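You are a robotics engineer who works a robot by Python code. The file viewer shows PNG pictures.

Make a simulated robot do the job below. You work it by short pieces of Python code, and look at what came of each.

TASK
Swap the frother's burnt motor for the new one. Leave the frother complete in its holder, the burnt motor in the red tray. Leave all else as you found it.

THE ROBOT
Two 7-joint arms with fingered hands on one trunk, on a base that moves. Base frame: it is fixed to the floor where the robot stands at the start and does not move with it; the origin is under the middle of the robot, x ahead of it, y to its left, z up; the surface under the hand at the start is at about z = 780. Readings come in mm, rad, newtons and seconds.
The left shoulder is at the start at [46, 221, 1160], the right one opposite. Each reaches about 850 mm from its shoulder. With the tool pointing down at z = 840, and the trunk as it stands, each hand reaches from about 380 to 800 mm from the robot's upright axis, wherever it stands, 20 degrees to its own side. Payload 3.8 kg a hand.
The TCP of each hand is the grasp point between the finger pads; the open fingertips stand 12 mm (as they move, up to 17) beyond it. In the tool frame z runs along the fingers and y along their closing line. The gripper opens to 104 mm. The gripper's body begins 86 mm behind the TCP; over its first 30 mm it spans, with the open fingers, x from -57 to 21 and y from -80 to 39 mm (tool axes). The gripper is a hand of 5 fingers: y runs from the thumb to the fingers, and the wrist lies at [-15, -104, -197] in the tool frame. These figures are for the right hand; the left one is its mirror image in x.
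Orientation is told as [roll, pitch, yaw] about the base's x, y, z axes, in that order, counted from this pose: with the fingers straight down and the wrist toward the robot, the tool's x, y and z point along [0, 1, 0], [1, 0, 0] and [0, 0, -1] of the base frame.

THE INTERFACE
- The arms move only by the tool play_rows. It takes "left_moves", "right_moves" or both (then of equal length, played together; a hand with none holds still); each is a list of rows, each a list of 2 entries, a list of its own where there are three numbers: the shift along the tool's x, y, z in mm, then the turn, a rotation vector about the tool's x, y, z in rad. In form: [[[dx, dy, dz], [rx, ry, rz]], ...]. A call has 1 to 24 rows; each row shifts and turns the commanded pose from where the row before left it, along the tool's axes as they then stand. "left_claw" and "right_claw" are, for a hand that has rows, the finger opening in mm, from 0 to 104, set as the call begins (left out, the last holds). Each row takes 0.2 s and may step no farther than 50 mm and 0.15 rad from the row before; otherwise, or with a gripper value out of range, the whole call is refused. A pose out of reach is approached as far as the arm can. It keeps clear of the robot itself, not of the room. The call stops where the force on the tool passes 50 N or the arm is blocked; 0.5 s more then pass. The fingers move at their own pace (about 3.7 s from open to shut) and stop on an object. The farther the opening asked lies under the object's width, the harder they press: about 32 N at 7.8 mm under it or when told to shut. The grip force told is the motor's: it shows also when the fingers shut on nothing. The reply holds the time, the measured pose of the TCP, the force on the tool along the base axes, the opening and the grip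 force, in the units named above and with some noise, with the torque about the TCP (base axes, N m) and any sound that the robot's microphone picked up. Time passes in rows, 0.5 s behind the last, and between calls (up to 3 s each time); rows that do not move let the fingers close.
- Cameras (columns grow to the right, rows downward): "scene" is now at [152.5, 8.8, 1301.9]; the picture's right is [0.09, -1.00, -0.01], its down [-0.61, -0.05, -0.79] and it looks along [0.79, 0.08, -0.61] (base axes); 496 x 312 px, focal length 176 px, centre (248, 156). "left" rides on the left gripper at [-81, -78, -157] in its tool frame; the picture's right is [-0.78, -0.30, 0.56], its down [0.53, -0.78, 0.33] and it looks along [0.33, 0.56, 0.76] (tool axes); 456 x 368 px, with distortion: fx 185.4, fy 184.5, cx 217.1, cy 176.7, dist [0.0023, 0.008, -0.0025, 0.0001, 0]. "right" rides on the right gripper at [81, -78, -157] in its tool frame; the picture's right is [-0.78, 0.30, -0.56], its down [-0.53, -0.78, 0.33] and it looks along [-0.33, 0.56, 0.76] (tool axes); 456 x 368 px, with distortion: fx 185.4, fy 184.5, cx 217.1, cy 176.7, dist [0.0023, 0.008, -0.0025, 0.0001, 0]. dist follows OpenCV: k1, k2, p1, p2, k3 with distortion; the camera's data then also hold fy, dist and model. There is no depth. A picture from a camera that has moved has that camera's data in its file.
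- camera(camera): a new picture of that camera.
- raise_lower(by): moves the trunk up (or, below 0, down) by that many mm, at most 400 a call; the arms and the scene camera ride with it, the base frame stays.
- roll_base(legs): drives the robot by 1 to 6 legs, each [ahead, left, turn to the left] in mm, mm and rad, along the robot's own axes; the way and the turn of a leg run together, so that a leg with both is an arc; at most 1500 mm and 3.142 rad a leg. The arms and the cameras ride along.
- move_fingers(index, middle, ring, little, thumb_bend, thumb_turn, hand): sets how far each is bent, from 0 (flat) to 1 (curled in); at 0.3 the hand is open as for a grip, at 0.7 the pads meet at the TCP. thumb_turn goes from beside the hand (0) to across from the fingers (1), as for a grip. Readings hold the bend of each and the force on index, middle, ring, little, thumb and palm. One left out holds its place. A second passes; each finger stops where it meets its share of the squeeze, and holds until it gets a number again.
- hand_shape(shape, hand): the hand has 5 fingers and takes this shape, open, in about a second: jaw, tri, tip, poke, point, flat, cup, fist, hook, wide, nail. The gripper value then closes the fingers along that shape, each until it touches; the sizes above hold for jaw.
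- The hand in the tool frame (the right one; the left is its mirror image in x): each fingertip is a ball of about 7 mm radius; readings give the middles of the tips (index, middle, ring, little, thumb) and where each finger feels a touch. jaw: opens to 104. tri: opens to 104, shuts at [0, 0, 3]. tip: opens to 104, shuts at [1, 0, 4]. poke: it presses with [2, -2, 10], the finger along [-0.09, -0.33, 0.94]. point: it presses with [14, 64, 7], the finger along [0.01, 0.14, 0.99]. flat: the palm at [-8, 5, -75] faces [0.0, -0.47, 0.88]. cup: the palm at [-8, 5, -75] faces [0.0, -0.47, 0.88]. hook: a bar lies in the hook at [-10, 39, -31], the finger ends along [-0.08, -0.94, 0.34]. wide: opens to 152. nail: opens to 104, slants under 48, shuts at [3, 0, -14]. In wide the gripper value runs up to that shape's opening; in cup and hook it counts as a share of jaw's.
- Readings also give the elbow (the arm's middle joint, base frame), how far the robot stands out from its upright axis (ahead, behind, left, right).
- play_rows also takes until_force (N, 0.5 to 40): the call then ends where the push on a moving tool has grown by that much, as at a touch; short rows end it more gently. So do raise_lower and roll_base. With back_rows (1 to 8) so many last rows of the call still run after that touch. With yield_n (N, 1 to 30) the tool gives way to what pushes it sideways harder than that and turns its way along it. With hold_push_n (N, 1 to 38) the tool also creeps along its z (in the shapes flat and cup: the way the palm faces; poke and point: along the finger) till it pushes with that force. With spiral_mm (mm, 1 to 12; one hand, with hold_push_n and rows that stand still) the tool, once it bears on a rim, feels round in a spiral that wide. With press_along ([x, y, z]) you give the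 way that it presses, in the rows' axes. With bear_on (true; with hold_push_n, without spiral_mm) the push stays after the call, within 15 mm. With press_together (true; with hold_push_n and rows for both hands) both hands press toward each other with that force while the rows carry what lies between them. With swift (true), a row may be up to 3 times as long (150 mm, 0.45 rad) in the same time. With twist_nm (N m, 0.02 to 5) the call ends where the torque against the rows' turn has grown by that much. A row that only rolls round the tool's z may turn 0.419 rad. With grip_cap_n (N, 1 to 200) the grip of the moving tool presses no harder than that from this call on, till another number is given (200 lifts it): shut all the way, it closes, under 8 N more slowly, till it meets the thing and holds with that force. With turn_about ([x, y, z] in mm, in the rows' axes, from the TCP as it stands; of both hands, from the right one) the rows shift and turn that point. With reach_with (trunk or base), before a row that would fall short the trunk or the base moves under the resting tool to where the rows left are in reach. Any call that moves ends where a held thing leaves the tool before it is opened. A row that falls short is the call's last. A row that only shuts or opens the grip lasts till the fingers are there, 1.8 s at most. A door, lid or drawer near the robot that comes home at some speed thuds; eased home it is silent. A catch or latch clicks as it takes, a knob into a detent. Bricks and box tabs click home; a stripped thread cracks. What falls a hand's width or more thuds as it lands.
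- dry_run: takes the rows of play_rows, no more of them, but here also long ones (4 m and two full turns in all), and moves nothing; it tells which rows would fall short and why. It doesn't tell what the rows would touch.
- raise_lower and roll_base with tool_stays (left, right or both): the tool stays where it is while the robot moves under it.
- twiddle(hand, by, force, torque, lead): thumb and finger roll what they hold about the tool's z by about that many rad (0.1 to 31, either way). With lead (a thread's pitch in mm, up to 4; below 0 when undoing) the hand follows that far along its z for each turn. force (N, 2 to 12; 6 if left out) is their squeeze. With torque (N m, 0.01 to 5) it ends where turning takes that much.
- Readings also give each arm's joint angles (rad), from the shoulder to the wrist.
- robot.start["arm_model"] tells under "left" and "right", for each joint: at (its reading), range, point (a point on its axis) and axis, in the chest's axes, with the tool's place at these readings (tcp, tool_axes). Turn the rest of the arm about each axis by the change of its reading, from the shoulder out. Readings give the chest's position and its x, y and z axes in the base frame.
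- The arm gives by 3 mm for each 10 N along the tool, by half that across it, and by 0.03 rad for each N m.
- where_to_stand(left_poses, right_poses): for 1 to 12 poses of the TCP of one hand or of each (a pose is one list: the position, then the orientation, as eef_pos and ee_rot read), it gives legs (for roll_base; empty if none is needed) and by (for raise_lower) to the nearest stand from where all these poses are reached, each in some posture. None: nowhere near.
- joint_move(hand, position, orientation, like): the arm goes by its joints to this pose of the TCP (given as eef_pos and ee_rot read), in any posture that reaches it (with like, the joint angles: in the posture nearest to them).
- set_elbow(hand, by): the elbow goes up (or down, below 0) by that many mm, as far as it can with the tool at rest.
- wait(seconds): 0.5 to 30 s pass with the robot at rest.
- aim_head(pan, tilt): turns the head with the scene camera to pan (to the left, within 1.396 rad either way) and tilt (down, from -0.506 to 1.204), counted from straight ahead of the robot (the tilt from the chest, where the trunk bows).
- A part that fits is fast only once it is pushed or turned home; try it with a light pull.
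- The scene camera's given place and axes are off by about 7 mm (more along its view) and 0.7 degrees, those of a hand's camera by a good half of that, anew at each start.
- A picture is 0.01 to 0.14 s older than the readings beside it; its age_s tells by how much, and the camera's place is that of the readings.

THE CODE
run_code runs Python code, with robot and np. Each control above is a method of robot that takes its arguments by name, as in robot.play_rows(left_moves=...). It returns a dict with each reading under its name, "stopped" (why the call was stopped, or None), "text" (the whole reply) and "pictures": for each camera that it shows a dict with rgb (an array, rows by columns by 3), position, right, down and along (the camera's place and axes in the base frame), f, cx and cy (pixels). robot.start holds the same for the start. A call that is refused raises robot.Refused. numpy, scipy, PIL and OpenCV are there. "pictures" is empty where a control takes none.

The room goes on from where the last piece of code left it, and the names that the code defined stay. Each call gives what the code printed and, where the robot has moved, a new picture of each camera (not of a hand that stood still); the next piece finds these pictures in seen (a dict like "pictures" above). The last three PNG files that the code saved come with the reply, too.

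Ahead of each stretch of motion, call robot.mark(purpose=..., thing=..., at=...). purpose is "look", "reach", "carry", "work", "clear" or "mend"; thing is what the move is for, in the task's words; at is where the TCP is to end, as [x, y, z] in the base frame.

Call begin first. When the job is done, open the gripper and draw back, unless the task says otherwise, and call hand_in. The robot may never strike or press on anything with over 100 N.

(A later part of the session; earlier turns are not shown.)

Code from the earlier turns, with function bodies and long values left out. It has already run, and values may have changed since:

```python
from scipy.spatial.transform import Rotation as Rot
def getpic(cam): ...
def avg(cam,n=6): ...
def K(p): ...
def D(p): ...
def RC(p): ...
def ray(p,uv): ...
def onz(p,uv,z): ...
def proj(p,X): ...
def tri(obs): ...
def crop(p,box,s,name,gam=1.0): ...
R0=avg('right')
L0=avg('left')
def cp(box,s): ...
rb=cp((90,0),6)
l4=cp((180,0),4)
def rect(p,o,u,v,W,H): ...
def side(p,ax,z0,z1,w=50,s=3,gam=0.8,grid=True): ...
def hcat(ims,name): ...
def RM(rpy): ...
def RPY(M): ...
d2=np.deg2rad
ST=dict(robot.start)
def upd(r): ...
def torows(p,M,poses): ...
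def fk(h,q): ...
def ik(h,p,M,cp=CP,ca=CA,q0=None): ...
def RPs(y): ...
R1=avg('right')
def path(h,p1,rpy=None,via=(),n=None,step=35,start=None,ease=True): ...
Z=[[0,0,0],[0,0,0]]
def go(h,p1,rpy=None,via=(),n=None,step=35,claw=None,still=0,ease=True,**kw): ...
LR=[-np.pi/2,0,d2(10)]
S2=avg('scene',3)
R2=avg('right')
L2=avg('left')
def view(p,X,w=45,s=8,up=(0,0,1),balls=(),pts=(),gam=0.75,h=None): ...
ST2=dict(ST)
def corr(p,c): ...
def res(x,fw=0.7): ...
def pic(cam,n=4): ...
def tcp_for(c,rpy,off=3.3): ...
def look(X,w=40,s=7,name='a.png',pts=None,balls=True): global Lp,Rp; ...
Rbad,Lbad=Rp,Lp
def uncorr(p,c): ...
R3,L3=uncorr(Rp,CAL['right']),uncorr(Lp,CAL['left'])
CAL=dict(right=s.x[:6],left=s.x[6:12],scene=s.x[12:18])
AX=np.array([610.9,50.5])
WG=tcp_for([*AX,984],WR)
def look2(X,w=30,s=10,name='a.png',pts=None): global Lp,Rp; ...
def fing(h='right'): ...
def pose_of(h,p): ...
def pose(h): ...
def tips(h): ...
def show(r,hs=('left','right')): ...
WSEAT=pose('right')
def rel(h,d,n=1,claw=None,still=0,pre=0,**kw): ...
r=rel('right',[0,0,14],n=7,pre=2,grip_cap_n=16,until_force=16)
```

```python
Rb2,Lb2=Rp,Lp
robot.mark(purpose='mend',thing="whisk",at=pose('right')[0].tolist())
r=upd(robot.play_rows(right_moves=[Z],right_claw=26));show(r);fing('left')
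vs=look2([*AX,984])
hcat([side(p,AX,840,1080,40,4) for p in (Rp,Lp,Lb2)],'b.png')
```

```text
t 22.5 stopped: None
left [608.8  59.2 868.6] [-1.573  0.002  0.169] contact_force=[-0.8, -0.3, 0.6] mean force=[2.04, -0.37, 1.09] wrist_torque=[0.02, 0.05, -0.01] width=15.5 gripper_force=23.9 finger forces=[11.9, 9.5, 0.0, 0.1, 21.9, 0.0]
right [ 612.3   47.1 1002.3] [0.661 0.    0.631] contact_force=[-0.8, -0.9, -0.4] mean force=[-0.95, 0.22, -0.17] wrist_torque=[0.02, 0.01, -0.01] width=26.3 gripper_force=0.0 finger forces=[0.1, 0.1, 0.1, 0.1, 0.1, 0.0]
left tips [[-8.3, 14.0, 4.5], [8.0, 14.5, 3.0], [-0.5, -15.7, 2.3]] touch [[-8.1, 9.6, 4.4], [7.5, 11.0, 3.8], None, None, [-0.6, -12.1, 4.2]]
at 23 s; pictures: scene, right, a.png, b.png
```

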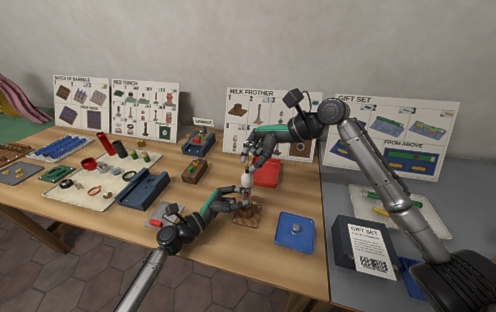

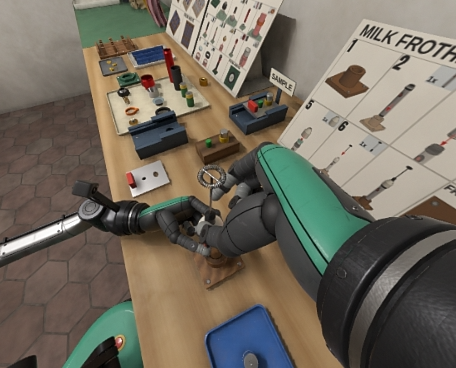

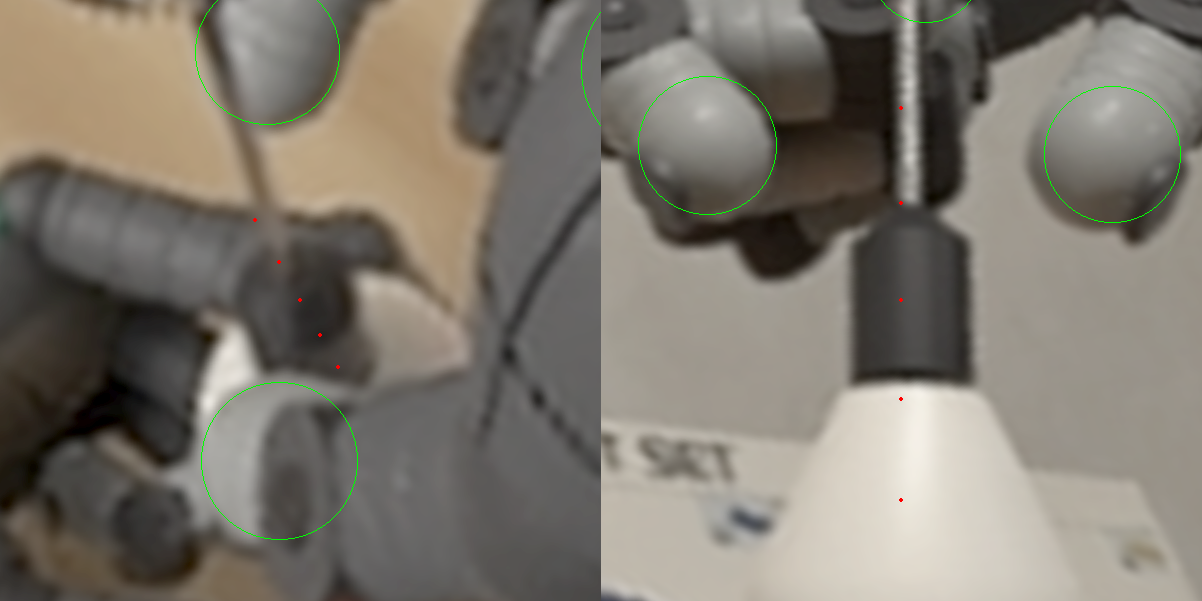

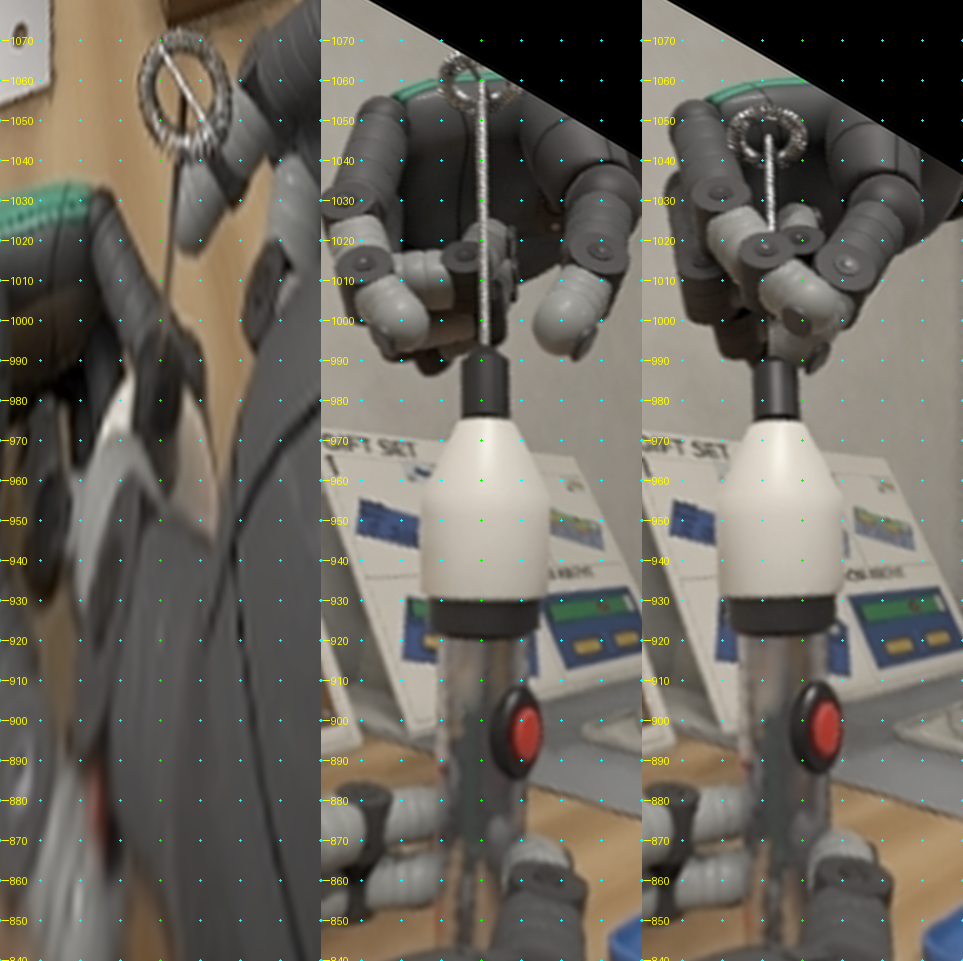

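```python
Sp=pic('scene',8)
ims=[side(p,AX,780,1080,40,3.6) for p in (Sp,corr(S2,CAL['scene']))]
hcat(ims,'a.png')
def suv(p,ax,x,z):
    ax=np.array(ax,float); d=ax-p['position'][:2]; d/=np.linalg.norm(d); rt=np.array([d[1],-d[0],0])
    return tuple(proj(p,np.array([*ax,z])+rt*x)[0])
print('ring',tri([(Rp,suv(Rp,AX,(185-160)/4,1080-95/4)),(Lp,suv(Lp,AX,(481-481)/4,1080-80/4))]))
print('hubtop',tri([(Rp,vs[0].uv(282,275)),(Lp,vs[1].uv(911-601,205))]))
hcat([view(Rp,[*AX,900],60,5,gam=0.6),view(Lp,[*AX,860],60,5,gam=0.6)],'b.png')
hcat([view(p,[*AX,978],20,12,gam=0.5) for p in (Lb2,Lp)],'c.png')
```

```text
ring (array([ 614.3,   44.1, 1063.6]), [1.0, 1.0])
hubtop (array([610.1,  49.6, 993.8]), [0.1, 0.1])
at 23 s; pictures: a.png, b.png, c.png
```

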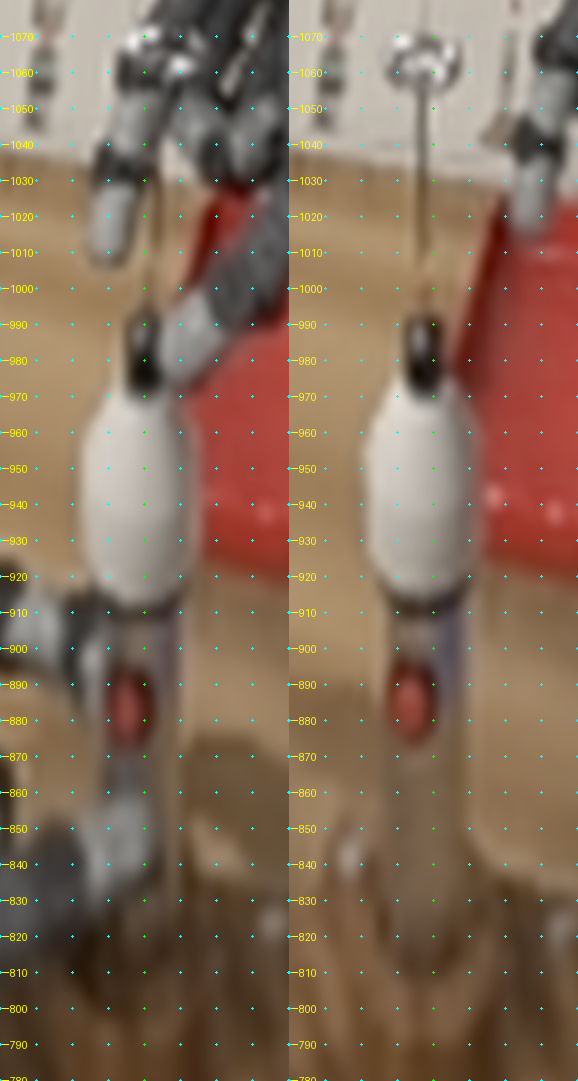

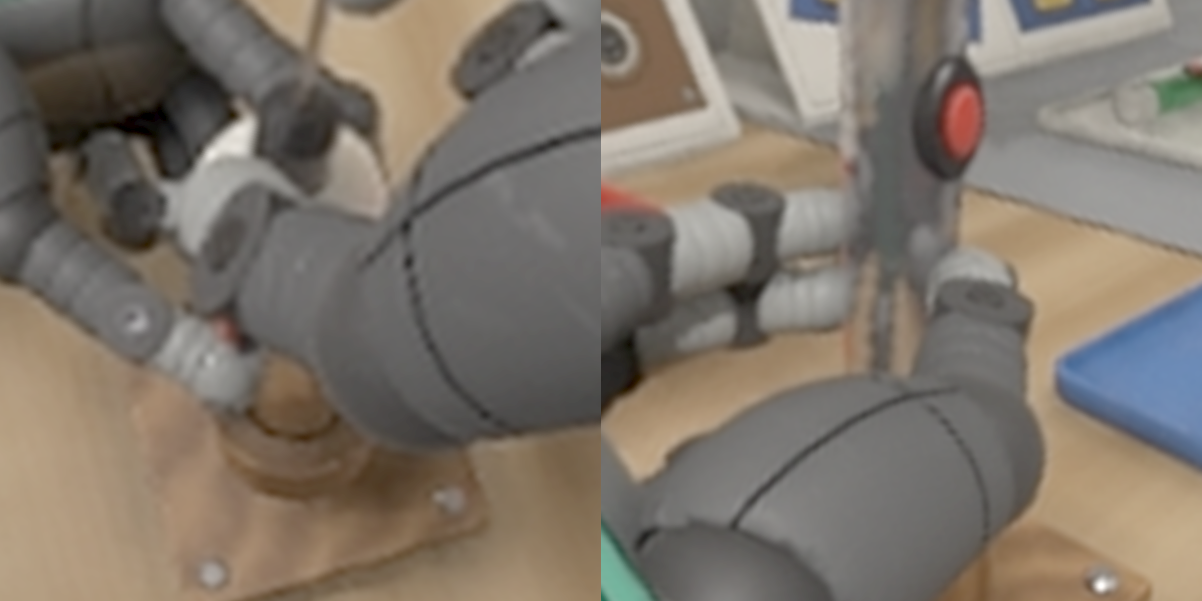

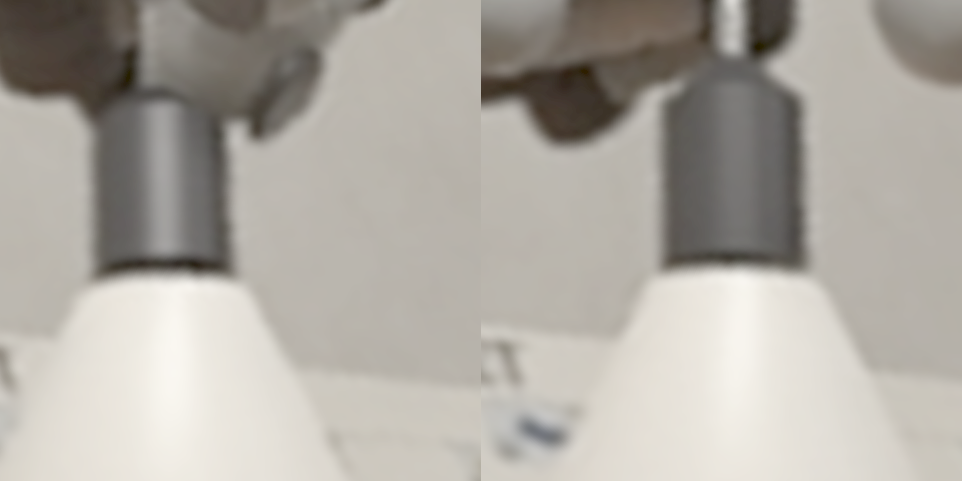

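```python
CR=[d2(28),0,d2(36)]
palm=np.array([np.sin(d2(36)),-np.cos(d2(36)),0])
pre=tcp_for([610.3,51.8,955],CR)+palm*36
lp=pose('left')[0];LG=np.array([610.3,lp[1]-6,868.5])
robot.mark(purpose='mend',thing="frother's handle and cone",at=pre.tolist())
r=upd(robot.play_rows(left_moves=[Z]*3+path('left',LG,LR,n=3),right_moves=path('right',pre,CR,via=[pose('right')[0]+palm*38],n=6),left_claw=30,right_claw=45));show(r)
r=upd(robot.hand_shape(shape='tri',hand='right'));show(r)
Rp,Lp=pic('right'),pic('left')
AX=np.array([610.5,52.3])
hcat([side(p,AX,800,1080,40,4) for p in (Rp,Lp)],'a.png')
hcat([view(p,[*AX,868],40,7,balls=tips('left'),pts=[[*AX,z] for z in range(828,1080,10)]) for p in (Rp,Lp)],'b.png');print(tips('left'))
```

```text
t 24.2 stopped: None
left [610.4  51.5 868.1] [-1.571 -0.     0.178] contact_force=[0.3, -0.1, -1.0] wrist_torque=[0.01, -0.05, -0.01] width=29.3 gripper_force=0.1 finger forces=[0.1, 0.0, 0.0, 0.0, 0.0, 0.1]
right [631.2  21.7 957. ] [0.493 0.    0.625] contact_force=[-0.4, 0.4, -0.8] wrist_torque=[0.0, -0.02, 0.0] width=43.9 gripper_force=0.2 finger forces=[0.0, 0.1, 0.0, 0.0, 0.0, 0.0]
t 25.1 stopped: None
left [610.5  51.6 867.9] [-1.571  0.     0.178] contact_force=[-1.7, 0.1, -0.6] wrist_torque=[-0.02, 0.0, 0.03] width=29.3 gripper_force=0.0 finger forces=[0.1, 0.1, 0.1, 0.0, 0.1, 0.0]
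right [631.4  21.6 956.9] [0.493 0.001 0.625] contact_force=[-0.7, 0.0, 0.3] wrist_torque=[-0.03, -0.02, 0.0] width=101.8 gripper_force=0.0 finger forces=[0.1, 0.0, 0.0, 0.1, 0.1, 0.1]
[[632.476  51.277 877.141]
 [632.928  50.448 859.641]
 [594.16  104.334 843.262]
 [591.45  111.47  831.564]
 [587.992  44.385 867.949]]
at 25 s; pictures: scene, right, left, a.png, b.png
```

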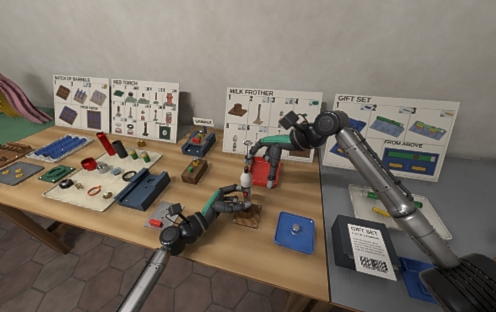

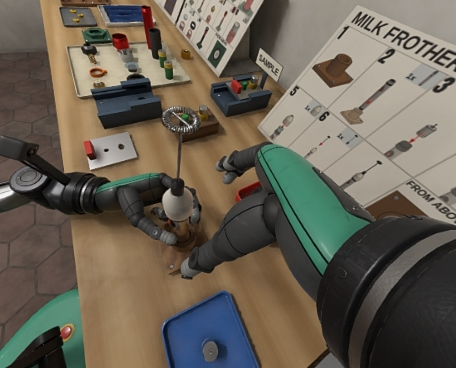

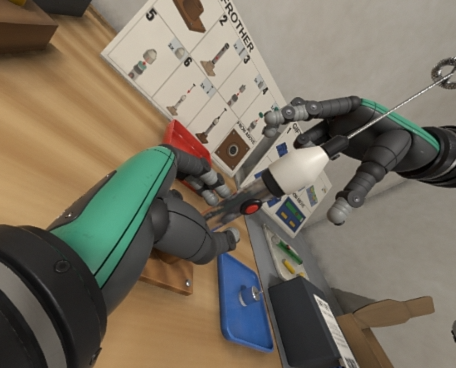

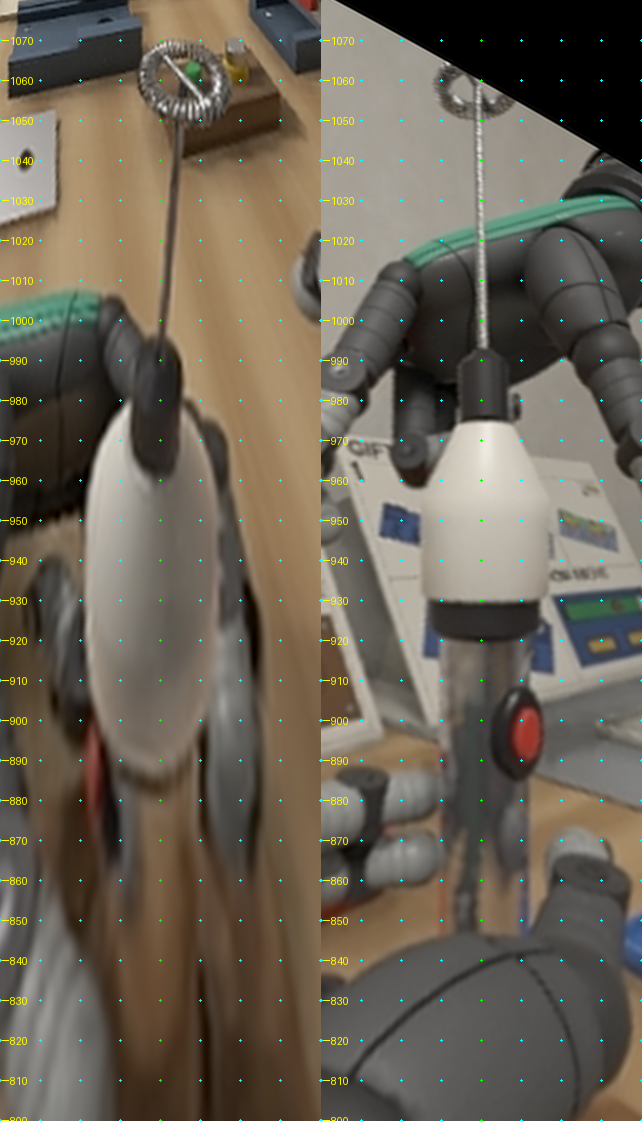

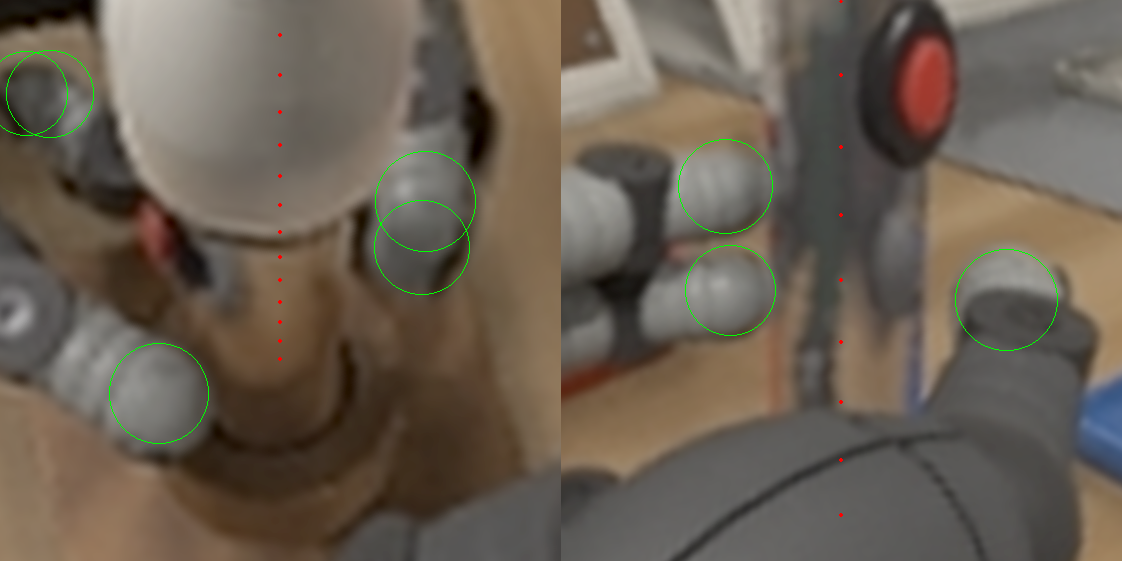

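```python
AX=np.array([608.9,52.9])
LG=np.array([608.8,54.6,868]);CG=tcp_for([*AX,941.5],CR)
robot.mark(purpose='reach',thing="frother's cone with the whisk",at=CG.tolist())
r=upd(robot.play_rows(left_moves=path('left',LG,LR,n=1)+[Z]*9,right_moves=path('right',CG,CR,n=10),left_claw=0,right_claw=42,grip_cap_n=26));show(r);fing('left');fing()
vs=look2([*AX,941.5],40,7.5);print(CG,tips('right'))
hcat([side(p,AX,800,1080,40,4) for p in (Rp,Lp)],'b.png')
```

```text
t 27.4 stopped: None
left [609.3  54.3 868.4] [-1.571  0.004  0.179] contact_force=[-0.6, -0.5, 1.1] wrist_torque=[0.01, 0.04, -0.02] width=14.0 gripper_force=26.2 finger forces=[12.2, 11.6, 0.1, 0.0, 24.2, 0.0]
right [610.6  52.9 945. ] [0.489 0.002 0.629] contact_force=[0.2, 0.0, -0.5] wrist_torque=[0.01, -0.04, 0.04] width=38.7 gripper_force=0.0 finger forces=[0.0, 0.1, 0.0, 0.0, 0.0, 0.0]
left tips [[-8.4, 14.8, 3.8], [9.0, 15.7, 2.4], [-0.2, -15.7, 3.5]] touch [[-9.4, 11.3, 3.2], [8.9, 11.2, 2.5], None, None, [-0.2, -10.6, 2.6]]
right tips [[8.0, 28.8, 4.2], [-9.2, 28.1, 3.9], [-0.2, -27.9, 3.8]] touch None
[609.811  51.647 944.414] [[628.535  77.144 945.015]
 [636.976  64.338 937.194]
 [633.447   9.185 982.595]
 [640.108  -2.003 982.263]
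 [587.065  37.762 941.614]]
at 27 s; pictures: scene, right, left, a.png, b.png
```

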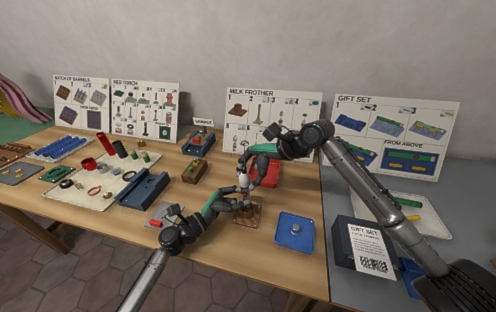

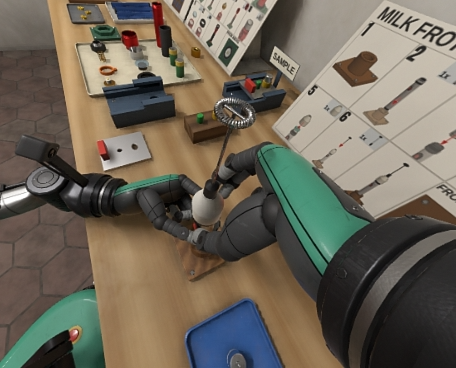

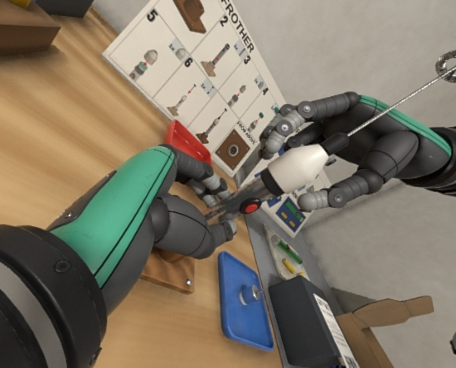

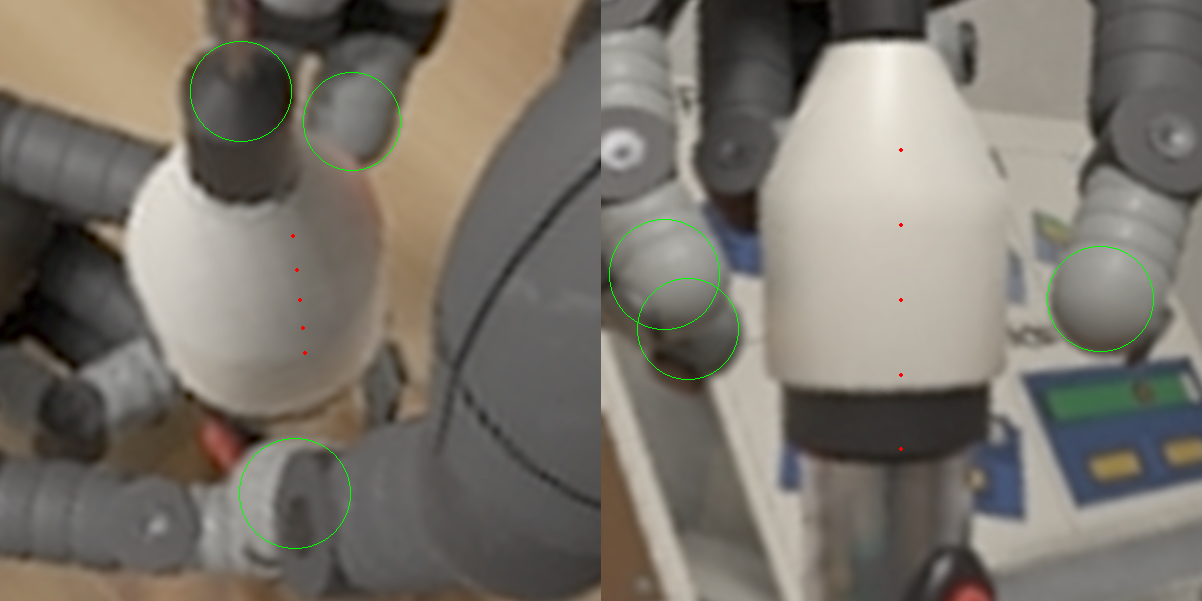

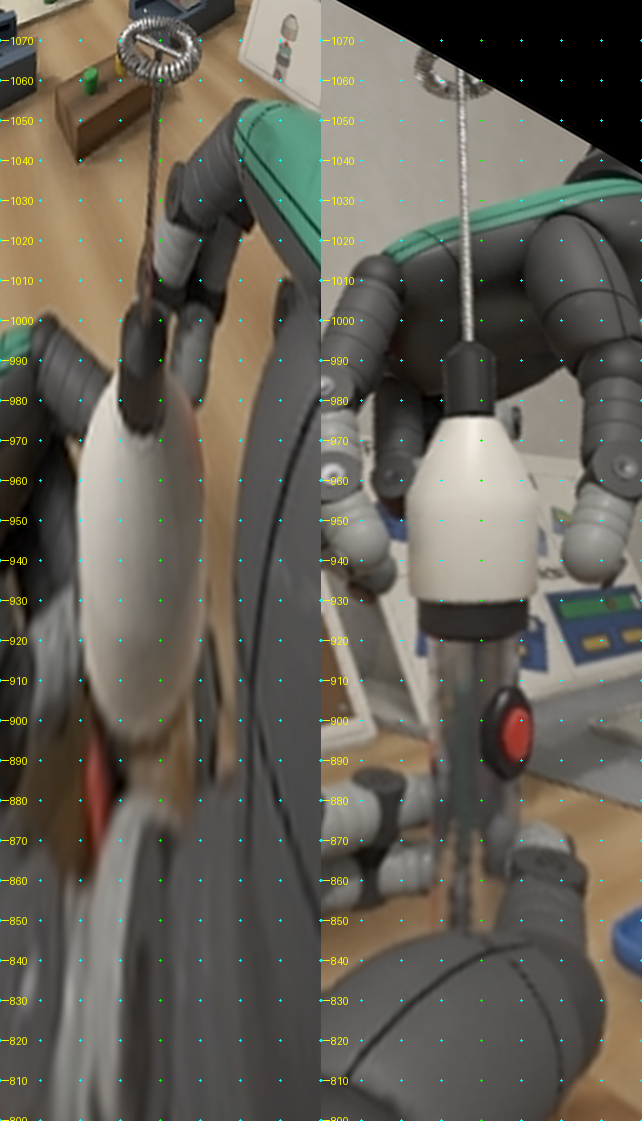

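```python
def axfrom(ax,lr,ll):
    A=[]
    for p in (Rp,Lp):
        d=np.array(ax)-p['position'][:2];d/=np.linalg.norm(d);A.append([d[1],-d[0]])
    return np.array(ax)+np.linalg.solve(A,[lr,ll])
AX=axfrom(AX,-4.0,-2.1);print(AX)
CG=tcp_for([*AX,941.5],CR,3.8)
robot.mark(purpose='reach',thing="frother's cone with the whisk",at=CG.tolist())
r=go('right',CG,CR,n=1,still=5,claw=0,grip_cap_n=12);fing();fing('left')
vs=look2([*AX,941.5],40,7.5);print(CG,tips('right'))
hcat([side(p,AX,800,1080,40,4) for p in (Rp,Lp)],'b.png')
```

```text
[608.162  57.586]
t 29.1 stopped: None
left [609.3  54.1 868.3] [-1.571  0.003  0.179] contact_force=[-0.7, -0.4, 0.9] mean force=[-0.1, -0.87, 0.83] wrist_torque=[0.02, 0.01, 0.04] width=13.6 gripper_force=25.8 finger forces=[12.4, 11.6, 0.1, 0.1, 24.6, 0.0]
right [608.6  55.6 944.1] [0.488 0.002 0.628] contact_force=[0.6, 0.8, 0.7] mean force=[0.18, 0.07, 0.08] wrist_torque=[0.01, -0.02, -0.03] width=22.3 gripper_force=12.3 finger forces=[6.6, 5.1, 0.0, 0.1, 11.8, 0.1]
right tips [[9.3, 17.7, 4.9], [-8.7, 20.2, 3.7], [-0.3, -20.8, 3.7]] touch [[7.8, 13.4, 2.9], [-8.5, 14.4, 3.7], None, None, [-0.2, -15.6, 2.8]]
left tips [[-8.8, 14.1, 4.3], [9.0, 15.7, 2.4], [-0.2, -15.7, 3.5]] touch [[-8.7, 10.9, 3.1], [9.8, 10.3, 3.4], None, None, [-0.3, -10.9, 2.7]]
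[609.211  56.143 944.855] [[616.764  74.52  944.09 ]
 [628.452  62.666 936.704]
 [632.033  10.629 988.018]
 [639.611  -0.141 986.802]
 [590.931  44.567 940.725]]
at 29 s; pictures: scene, right, a.png, b.png
```

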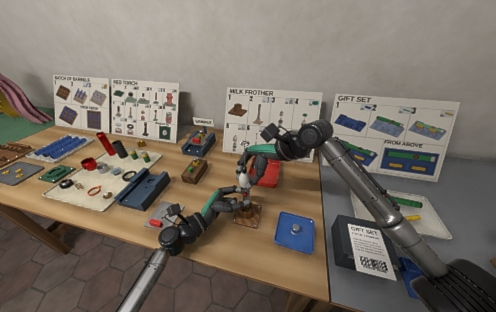

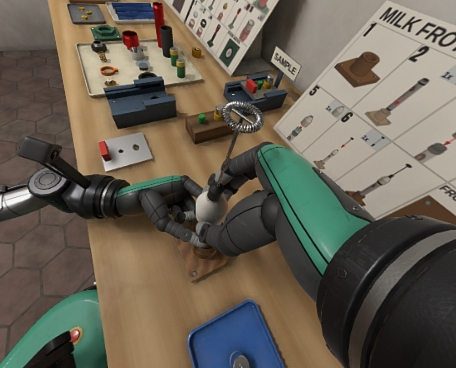

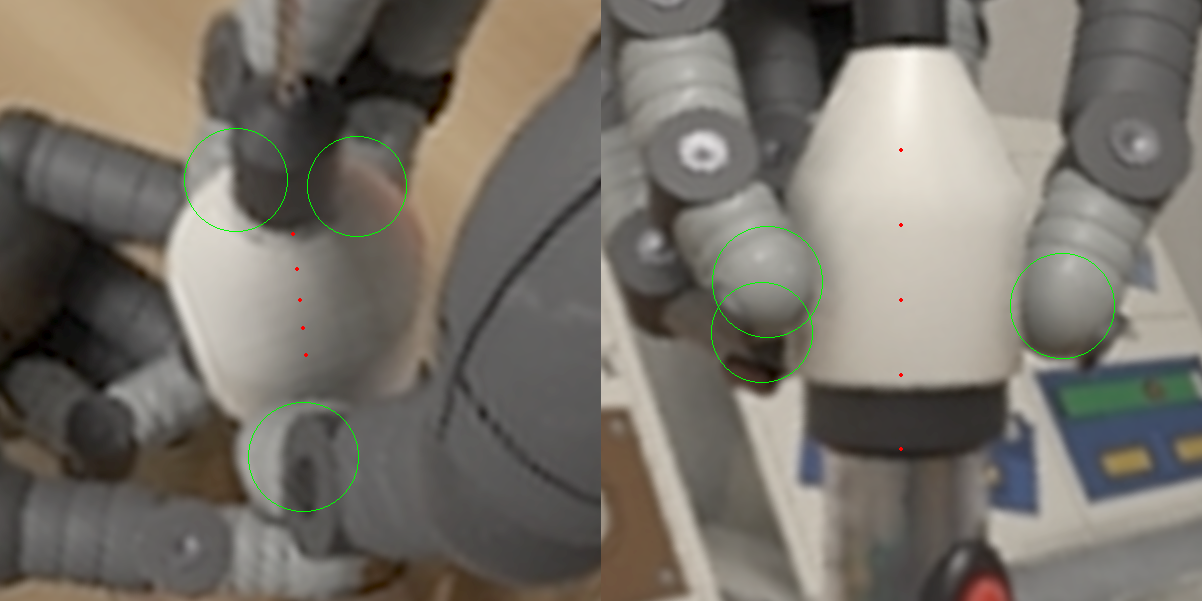

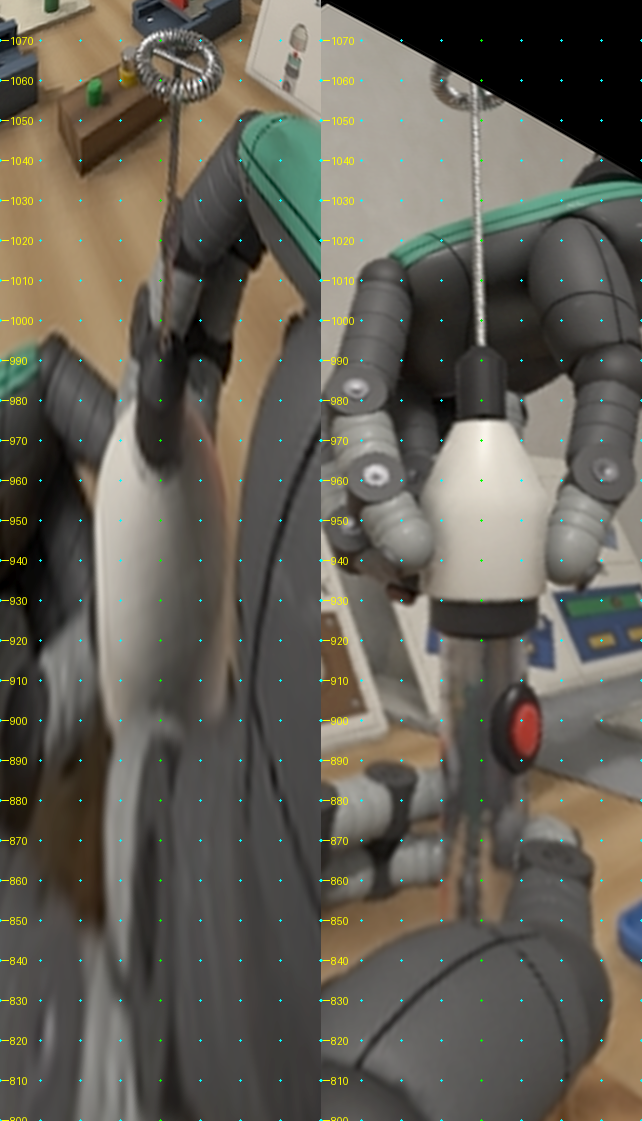

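```python
CSEAT=pose('right');AXC=AX.copy();Rcs,Lcs=Rp,Lp
robot.mark(purpose='work',thing='cone: pull it off the handle',at=(CSEAT[0]+[0,0,8]).tolist())
r=rel('right',[0,0,8],n=5,pre=1,grip_cap_n=24,until_force=18);fing();fing('left')
def sides(z0=880,z1=1010,w=40,s=7,name='a.png',ax=None):
    global Rp,Lp
    Rp,Lp=pic('right'),pic('left');ax=AX if ax is None else ax
    hcat([side(p,ax,z0,z1,w,s) for p in (Rp,Lp)],name)
sides(850,1010,40,6)
```

```text
t 30.6 stopped: None
left [610.   54.4 871.6] [-1.577 -0.003  0.171] contact_force=[1.6, -2.3, 7.2] wrist_torque=[0.04, -0.06, 0.02] width=14.3 gripper_force=26.3 finger forces=[12.8, 11.2, 0.0, 0.0, 23.7, 0.1]
right [608.9  54.7 949.3] [0.488 0.005 0.628] contact_force=[0.3, 0.0, -9.5] wrist_torque=[-0.08, 0.01, 0.01] width=20.0 gripper_force=23.9 finger forces=[11.4, 10.6, 0.1, 0.0, 21.4, 0.0]
right tips [[10.4, 16.3, 3.7], [-9.5, 19.1, 4.5], [-0.6, -20.3, 2.6]] touch [[8.3, 14.5, 3.4], [-9.1, 14.7, 4.7], None, None, [-0.6, -15.5, 3.3]]
left tips [[-6.9, 14.9, 4.1], [9.0, 15.7, 2.4], [-0.2, -15.7, 3.5]] touch [[-7.1, 11.1, 1.7], [9.2, 11.1, 2.7], None, None, [1.0, -11.1, 2.2]]
at 31 s; pictures: scene, right, left, a.png
```

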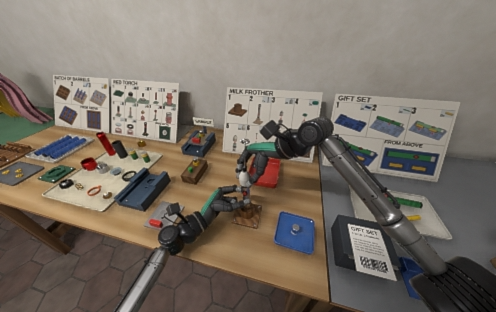

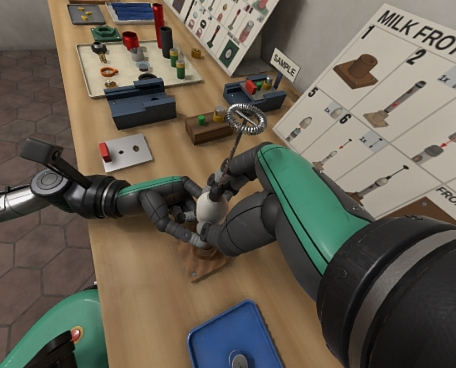

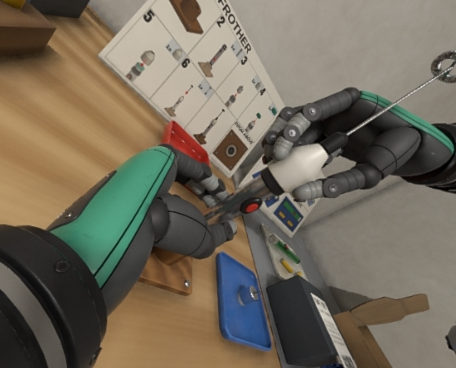

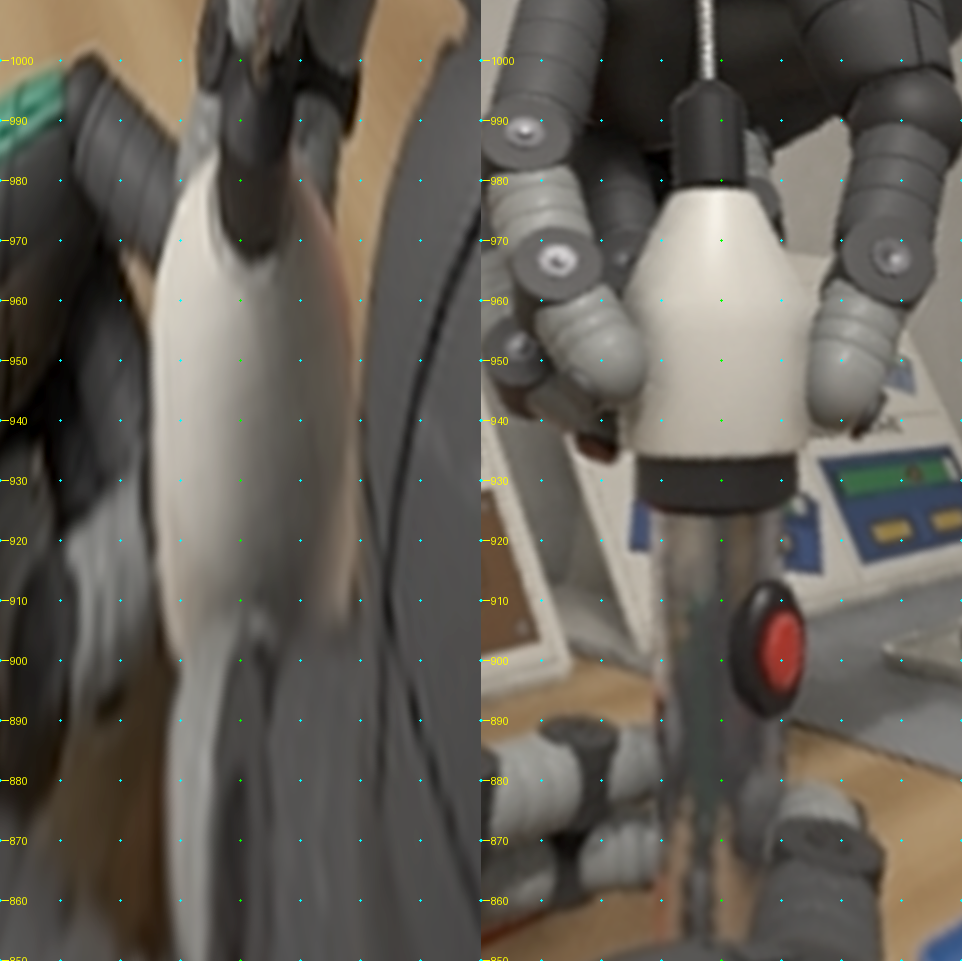

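```python
robot.mark(purpose='work',thing='cone: pull it off the handle',at=(CSEAT[0]+[0,0,17]).tolist())
r=rel('right',[0,0,9],n=5,until_force=11);fing();fing('left')
sides(850,1010,40,6)
```

```text
t 32.1 stopped: None
left [606.5  42.3 871.3] [-1.574  0.001  0.154] contact_force=[1.1, -23.0, 4.5] wrist_torque=[0.0, 0.02, -0.11] width=9.5 gripper_force=25.9 finger forces=[14.8, 11.0, 0.0, 0.1, 21.1, 0.0]
right [607.8  56.7 957.2] [ 0.493 -0.     0.633] contact_force=[0.0, 8.0, -11.4] wrist_torque=[0.01, -0.08, 0.06] width=19.9 gripper_force=24.3 finger forces=[16.2, 13.5, 0.1, 0.0, 20.9, 0.0]
right tips [[8.0, 18.5, 5.6], [-8.1, 20.1, 3.7], [-0.6, -19.1, 2.8]] touch [[6.1, 15.3, 3.6], [-8.7, 15.6, 3.7], None, None, [-1.2, -15.0, 3.3]]
left tips [[-9.2, 10.1, 2.7], [10.2, 7.1, 1.9], [-2.1, -5.8, -0.2]] touch [[-9.2, 12.4, -6.6], [10.1, 10.1, -4.4], None, None, [-2.2, -4.7, -8.6]]
at 32 s; pictures: scene, right, left, a.png
```

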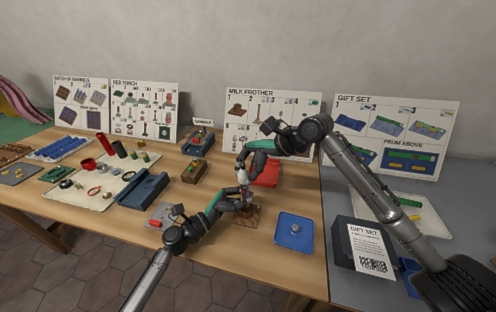

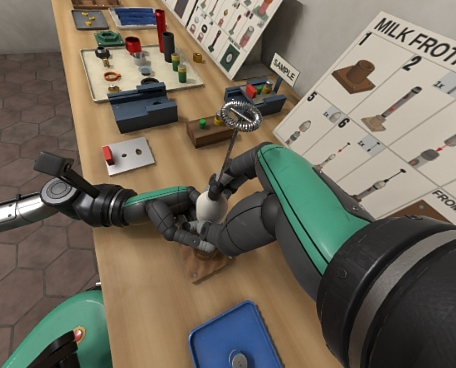

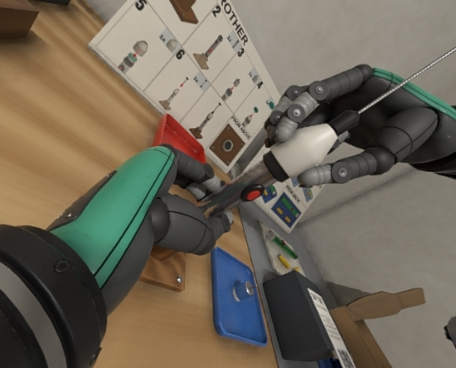

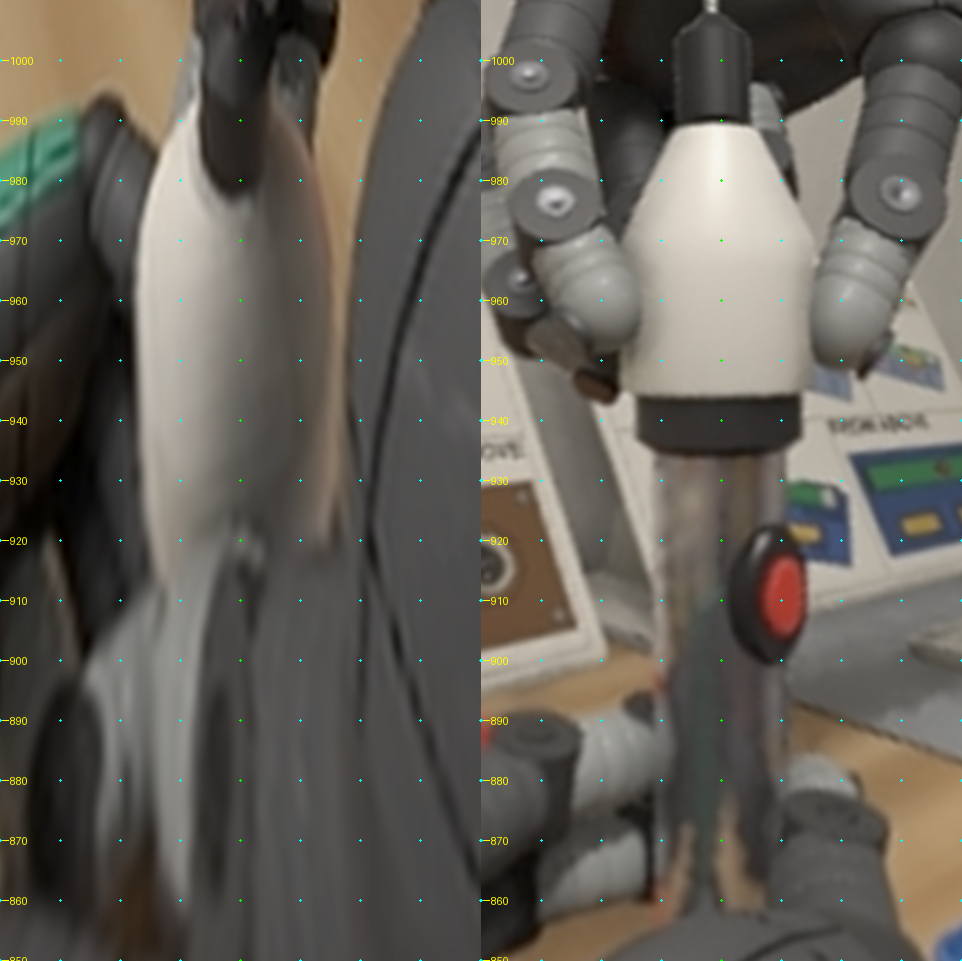

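```python
robot.mark(purpose='mend',thing='frother: back down into its holder',at=CSEAT[0].tolist())
M=pose('right')[1]
rr=[Z]*4+[[(M.T@np.array([0.8,-3.5,-17.5])/5).tolist(),[0,0,0]]]*5+[Z]*2
r=upd(robot.play_rows(left_moves=[Z]*len(rr),right_moves=rr,left_claw=29));show(r);fing();fing('left')
sides(800,1080,40,4)
hcat([view(p,[*AX,868],40,7,balls=tips('left'),pts=[[*AX,z] for z in range(828,1080,10)]) for p in (Rp,Lp)],'b.png');print(tips('left'))
Lh=pic('left',16)
c5=tri([(corr(R0,CAL['right']),rb(232,95)),(corr(L0,CAL['left']),l4(253,422))]);print(c5)
hcat([view(p,c5[0],55,3.5,h=75,gam=1) for p in (Lh,corr(L2,CAL['left']),corr(R1,CAL['right']))],'c.png')
```

```text
t 37.5 stopped: None
left [606.1  39.2 874.6] [-1.567  0.002  0.174] contact_force=[-0.3, -0.3, 0.3] mean force=[0.28, 0.05, -0.15] wrist_torque=[0.01, 0.01, 0.02] width=29.6 gripper_force=0.0 finger forces=[0.1, 0.0, 0.0, 0.0, 0.0, 0.0]
right [609.4  51.9 944.1] [ 0.49 -0.    0.63] contact_force=[0.5, 0.1, 0.4] mean force=[-0.08, -0.03, -1.18] wrist_torque=[0.0, -0.04, -0.02] width=20.1 gripper_force=23.8 finger forces=[14.0, 12.4, 0.0, 0.0, 24.4, 0.1]
right tips [[9.7, 17.5, 3.7], [-8.1, 20.1, 3.7], [1.0, -20.0, 3.7]] touch [[8.3, 14.1, 3.6], [-8.0, 15.4, 4.8], None, None, [-0.1, -14.9, 2.6]]
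left tips [[-9.0, 22.2, 3.9], [7.3, 20.7, 3.8], [0.0, -22.3, 2.8]] touch None
[[628.666  39.144 883.579]
 [627.137  39.035 867.281]
 [589.513  92.393 849.932]
 [587.412  98.464 837.756]
 [584.628  32.558 874.65 ]]
(array([971.7, 146.9, 825.2]), [1.7, 1.7])
at 37 s; pictures: scene, right, left, a.png, b.png, c.png
```

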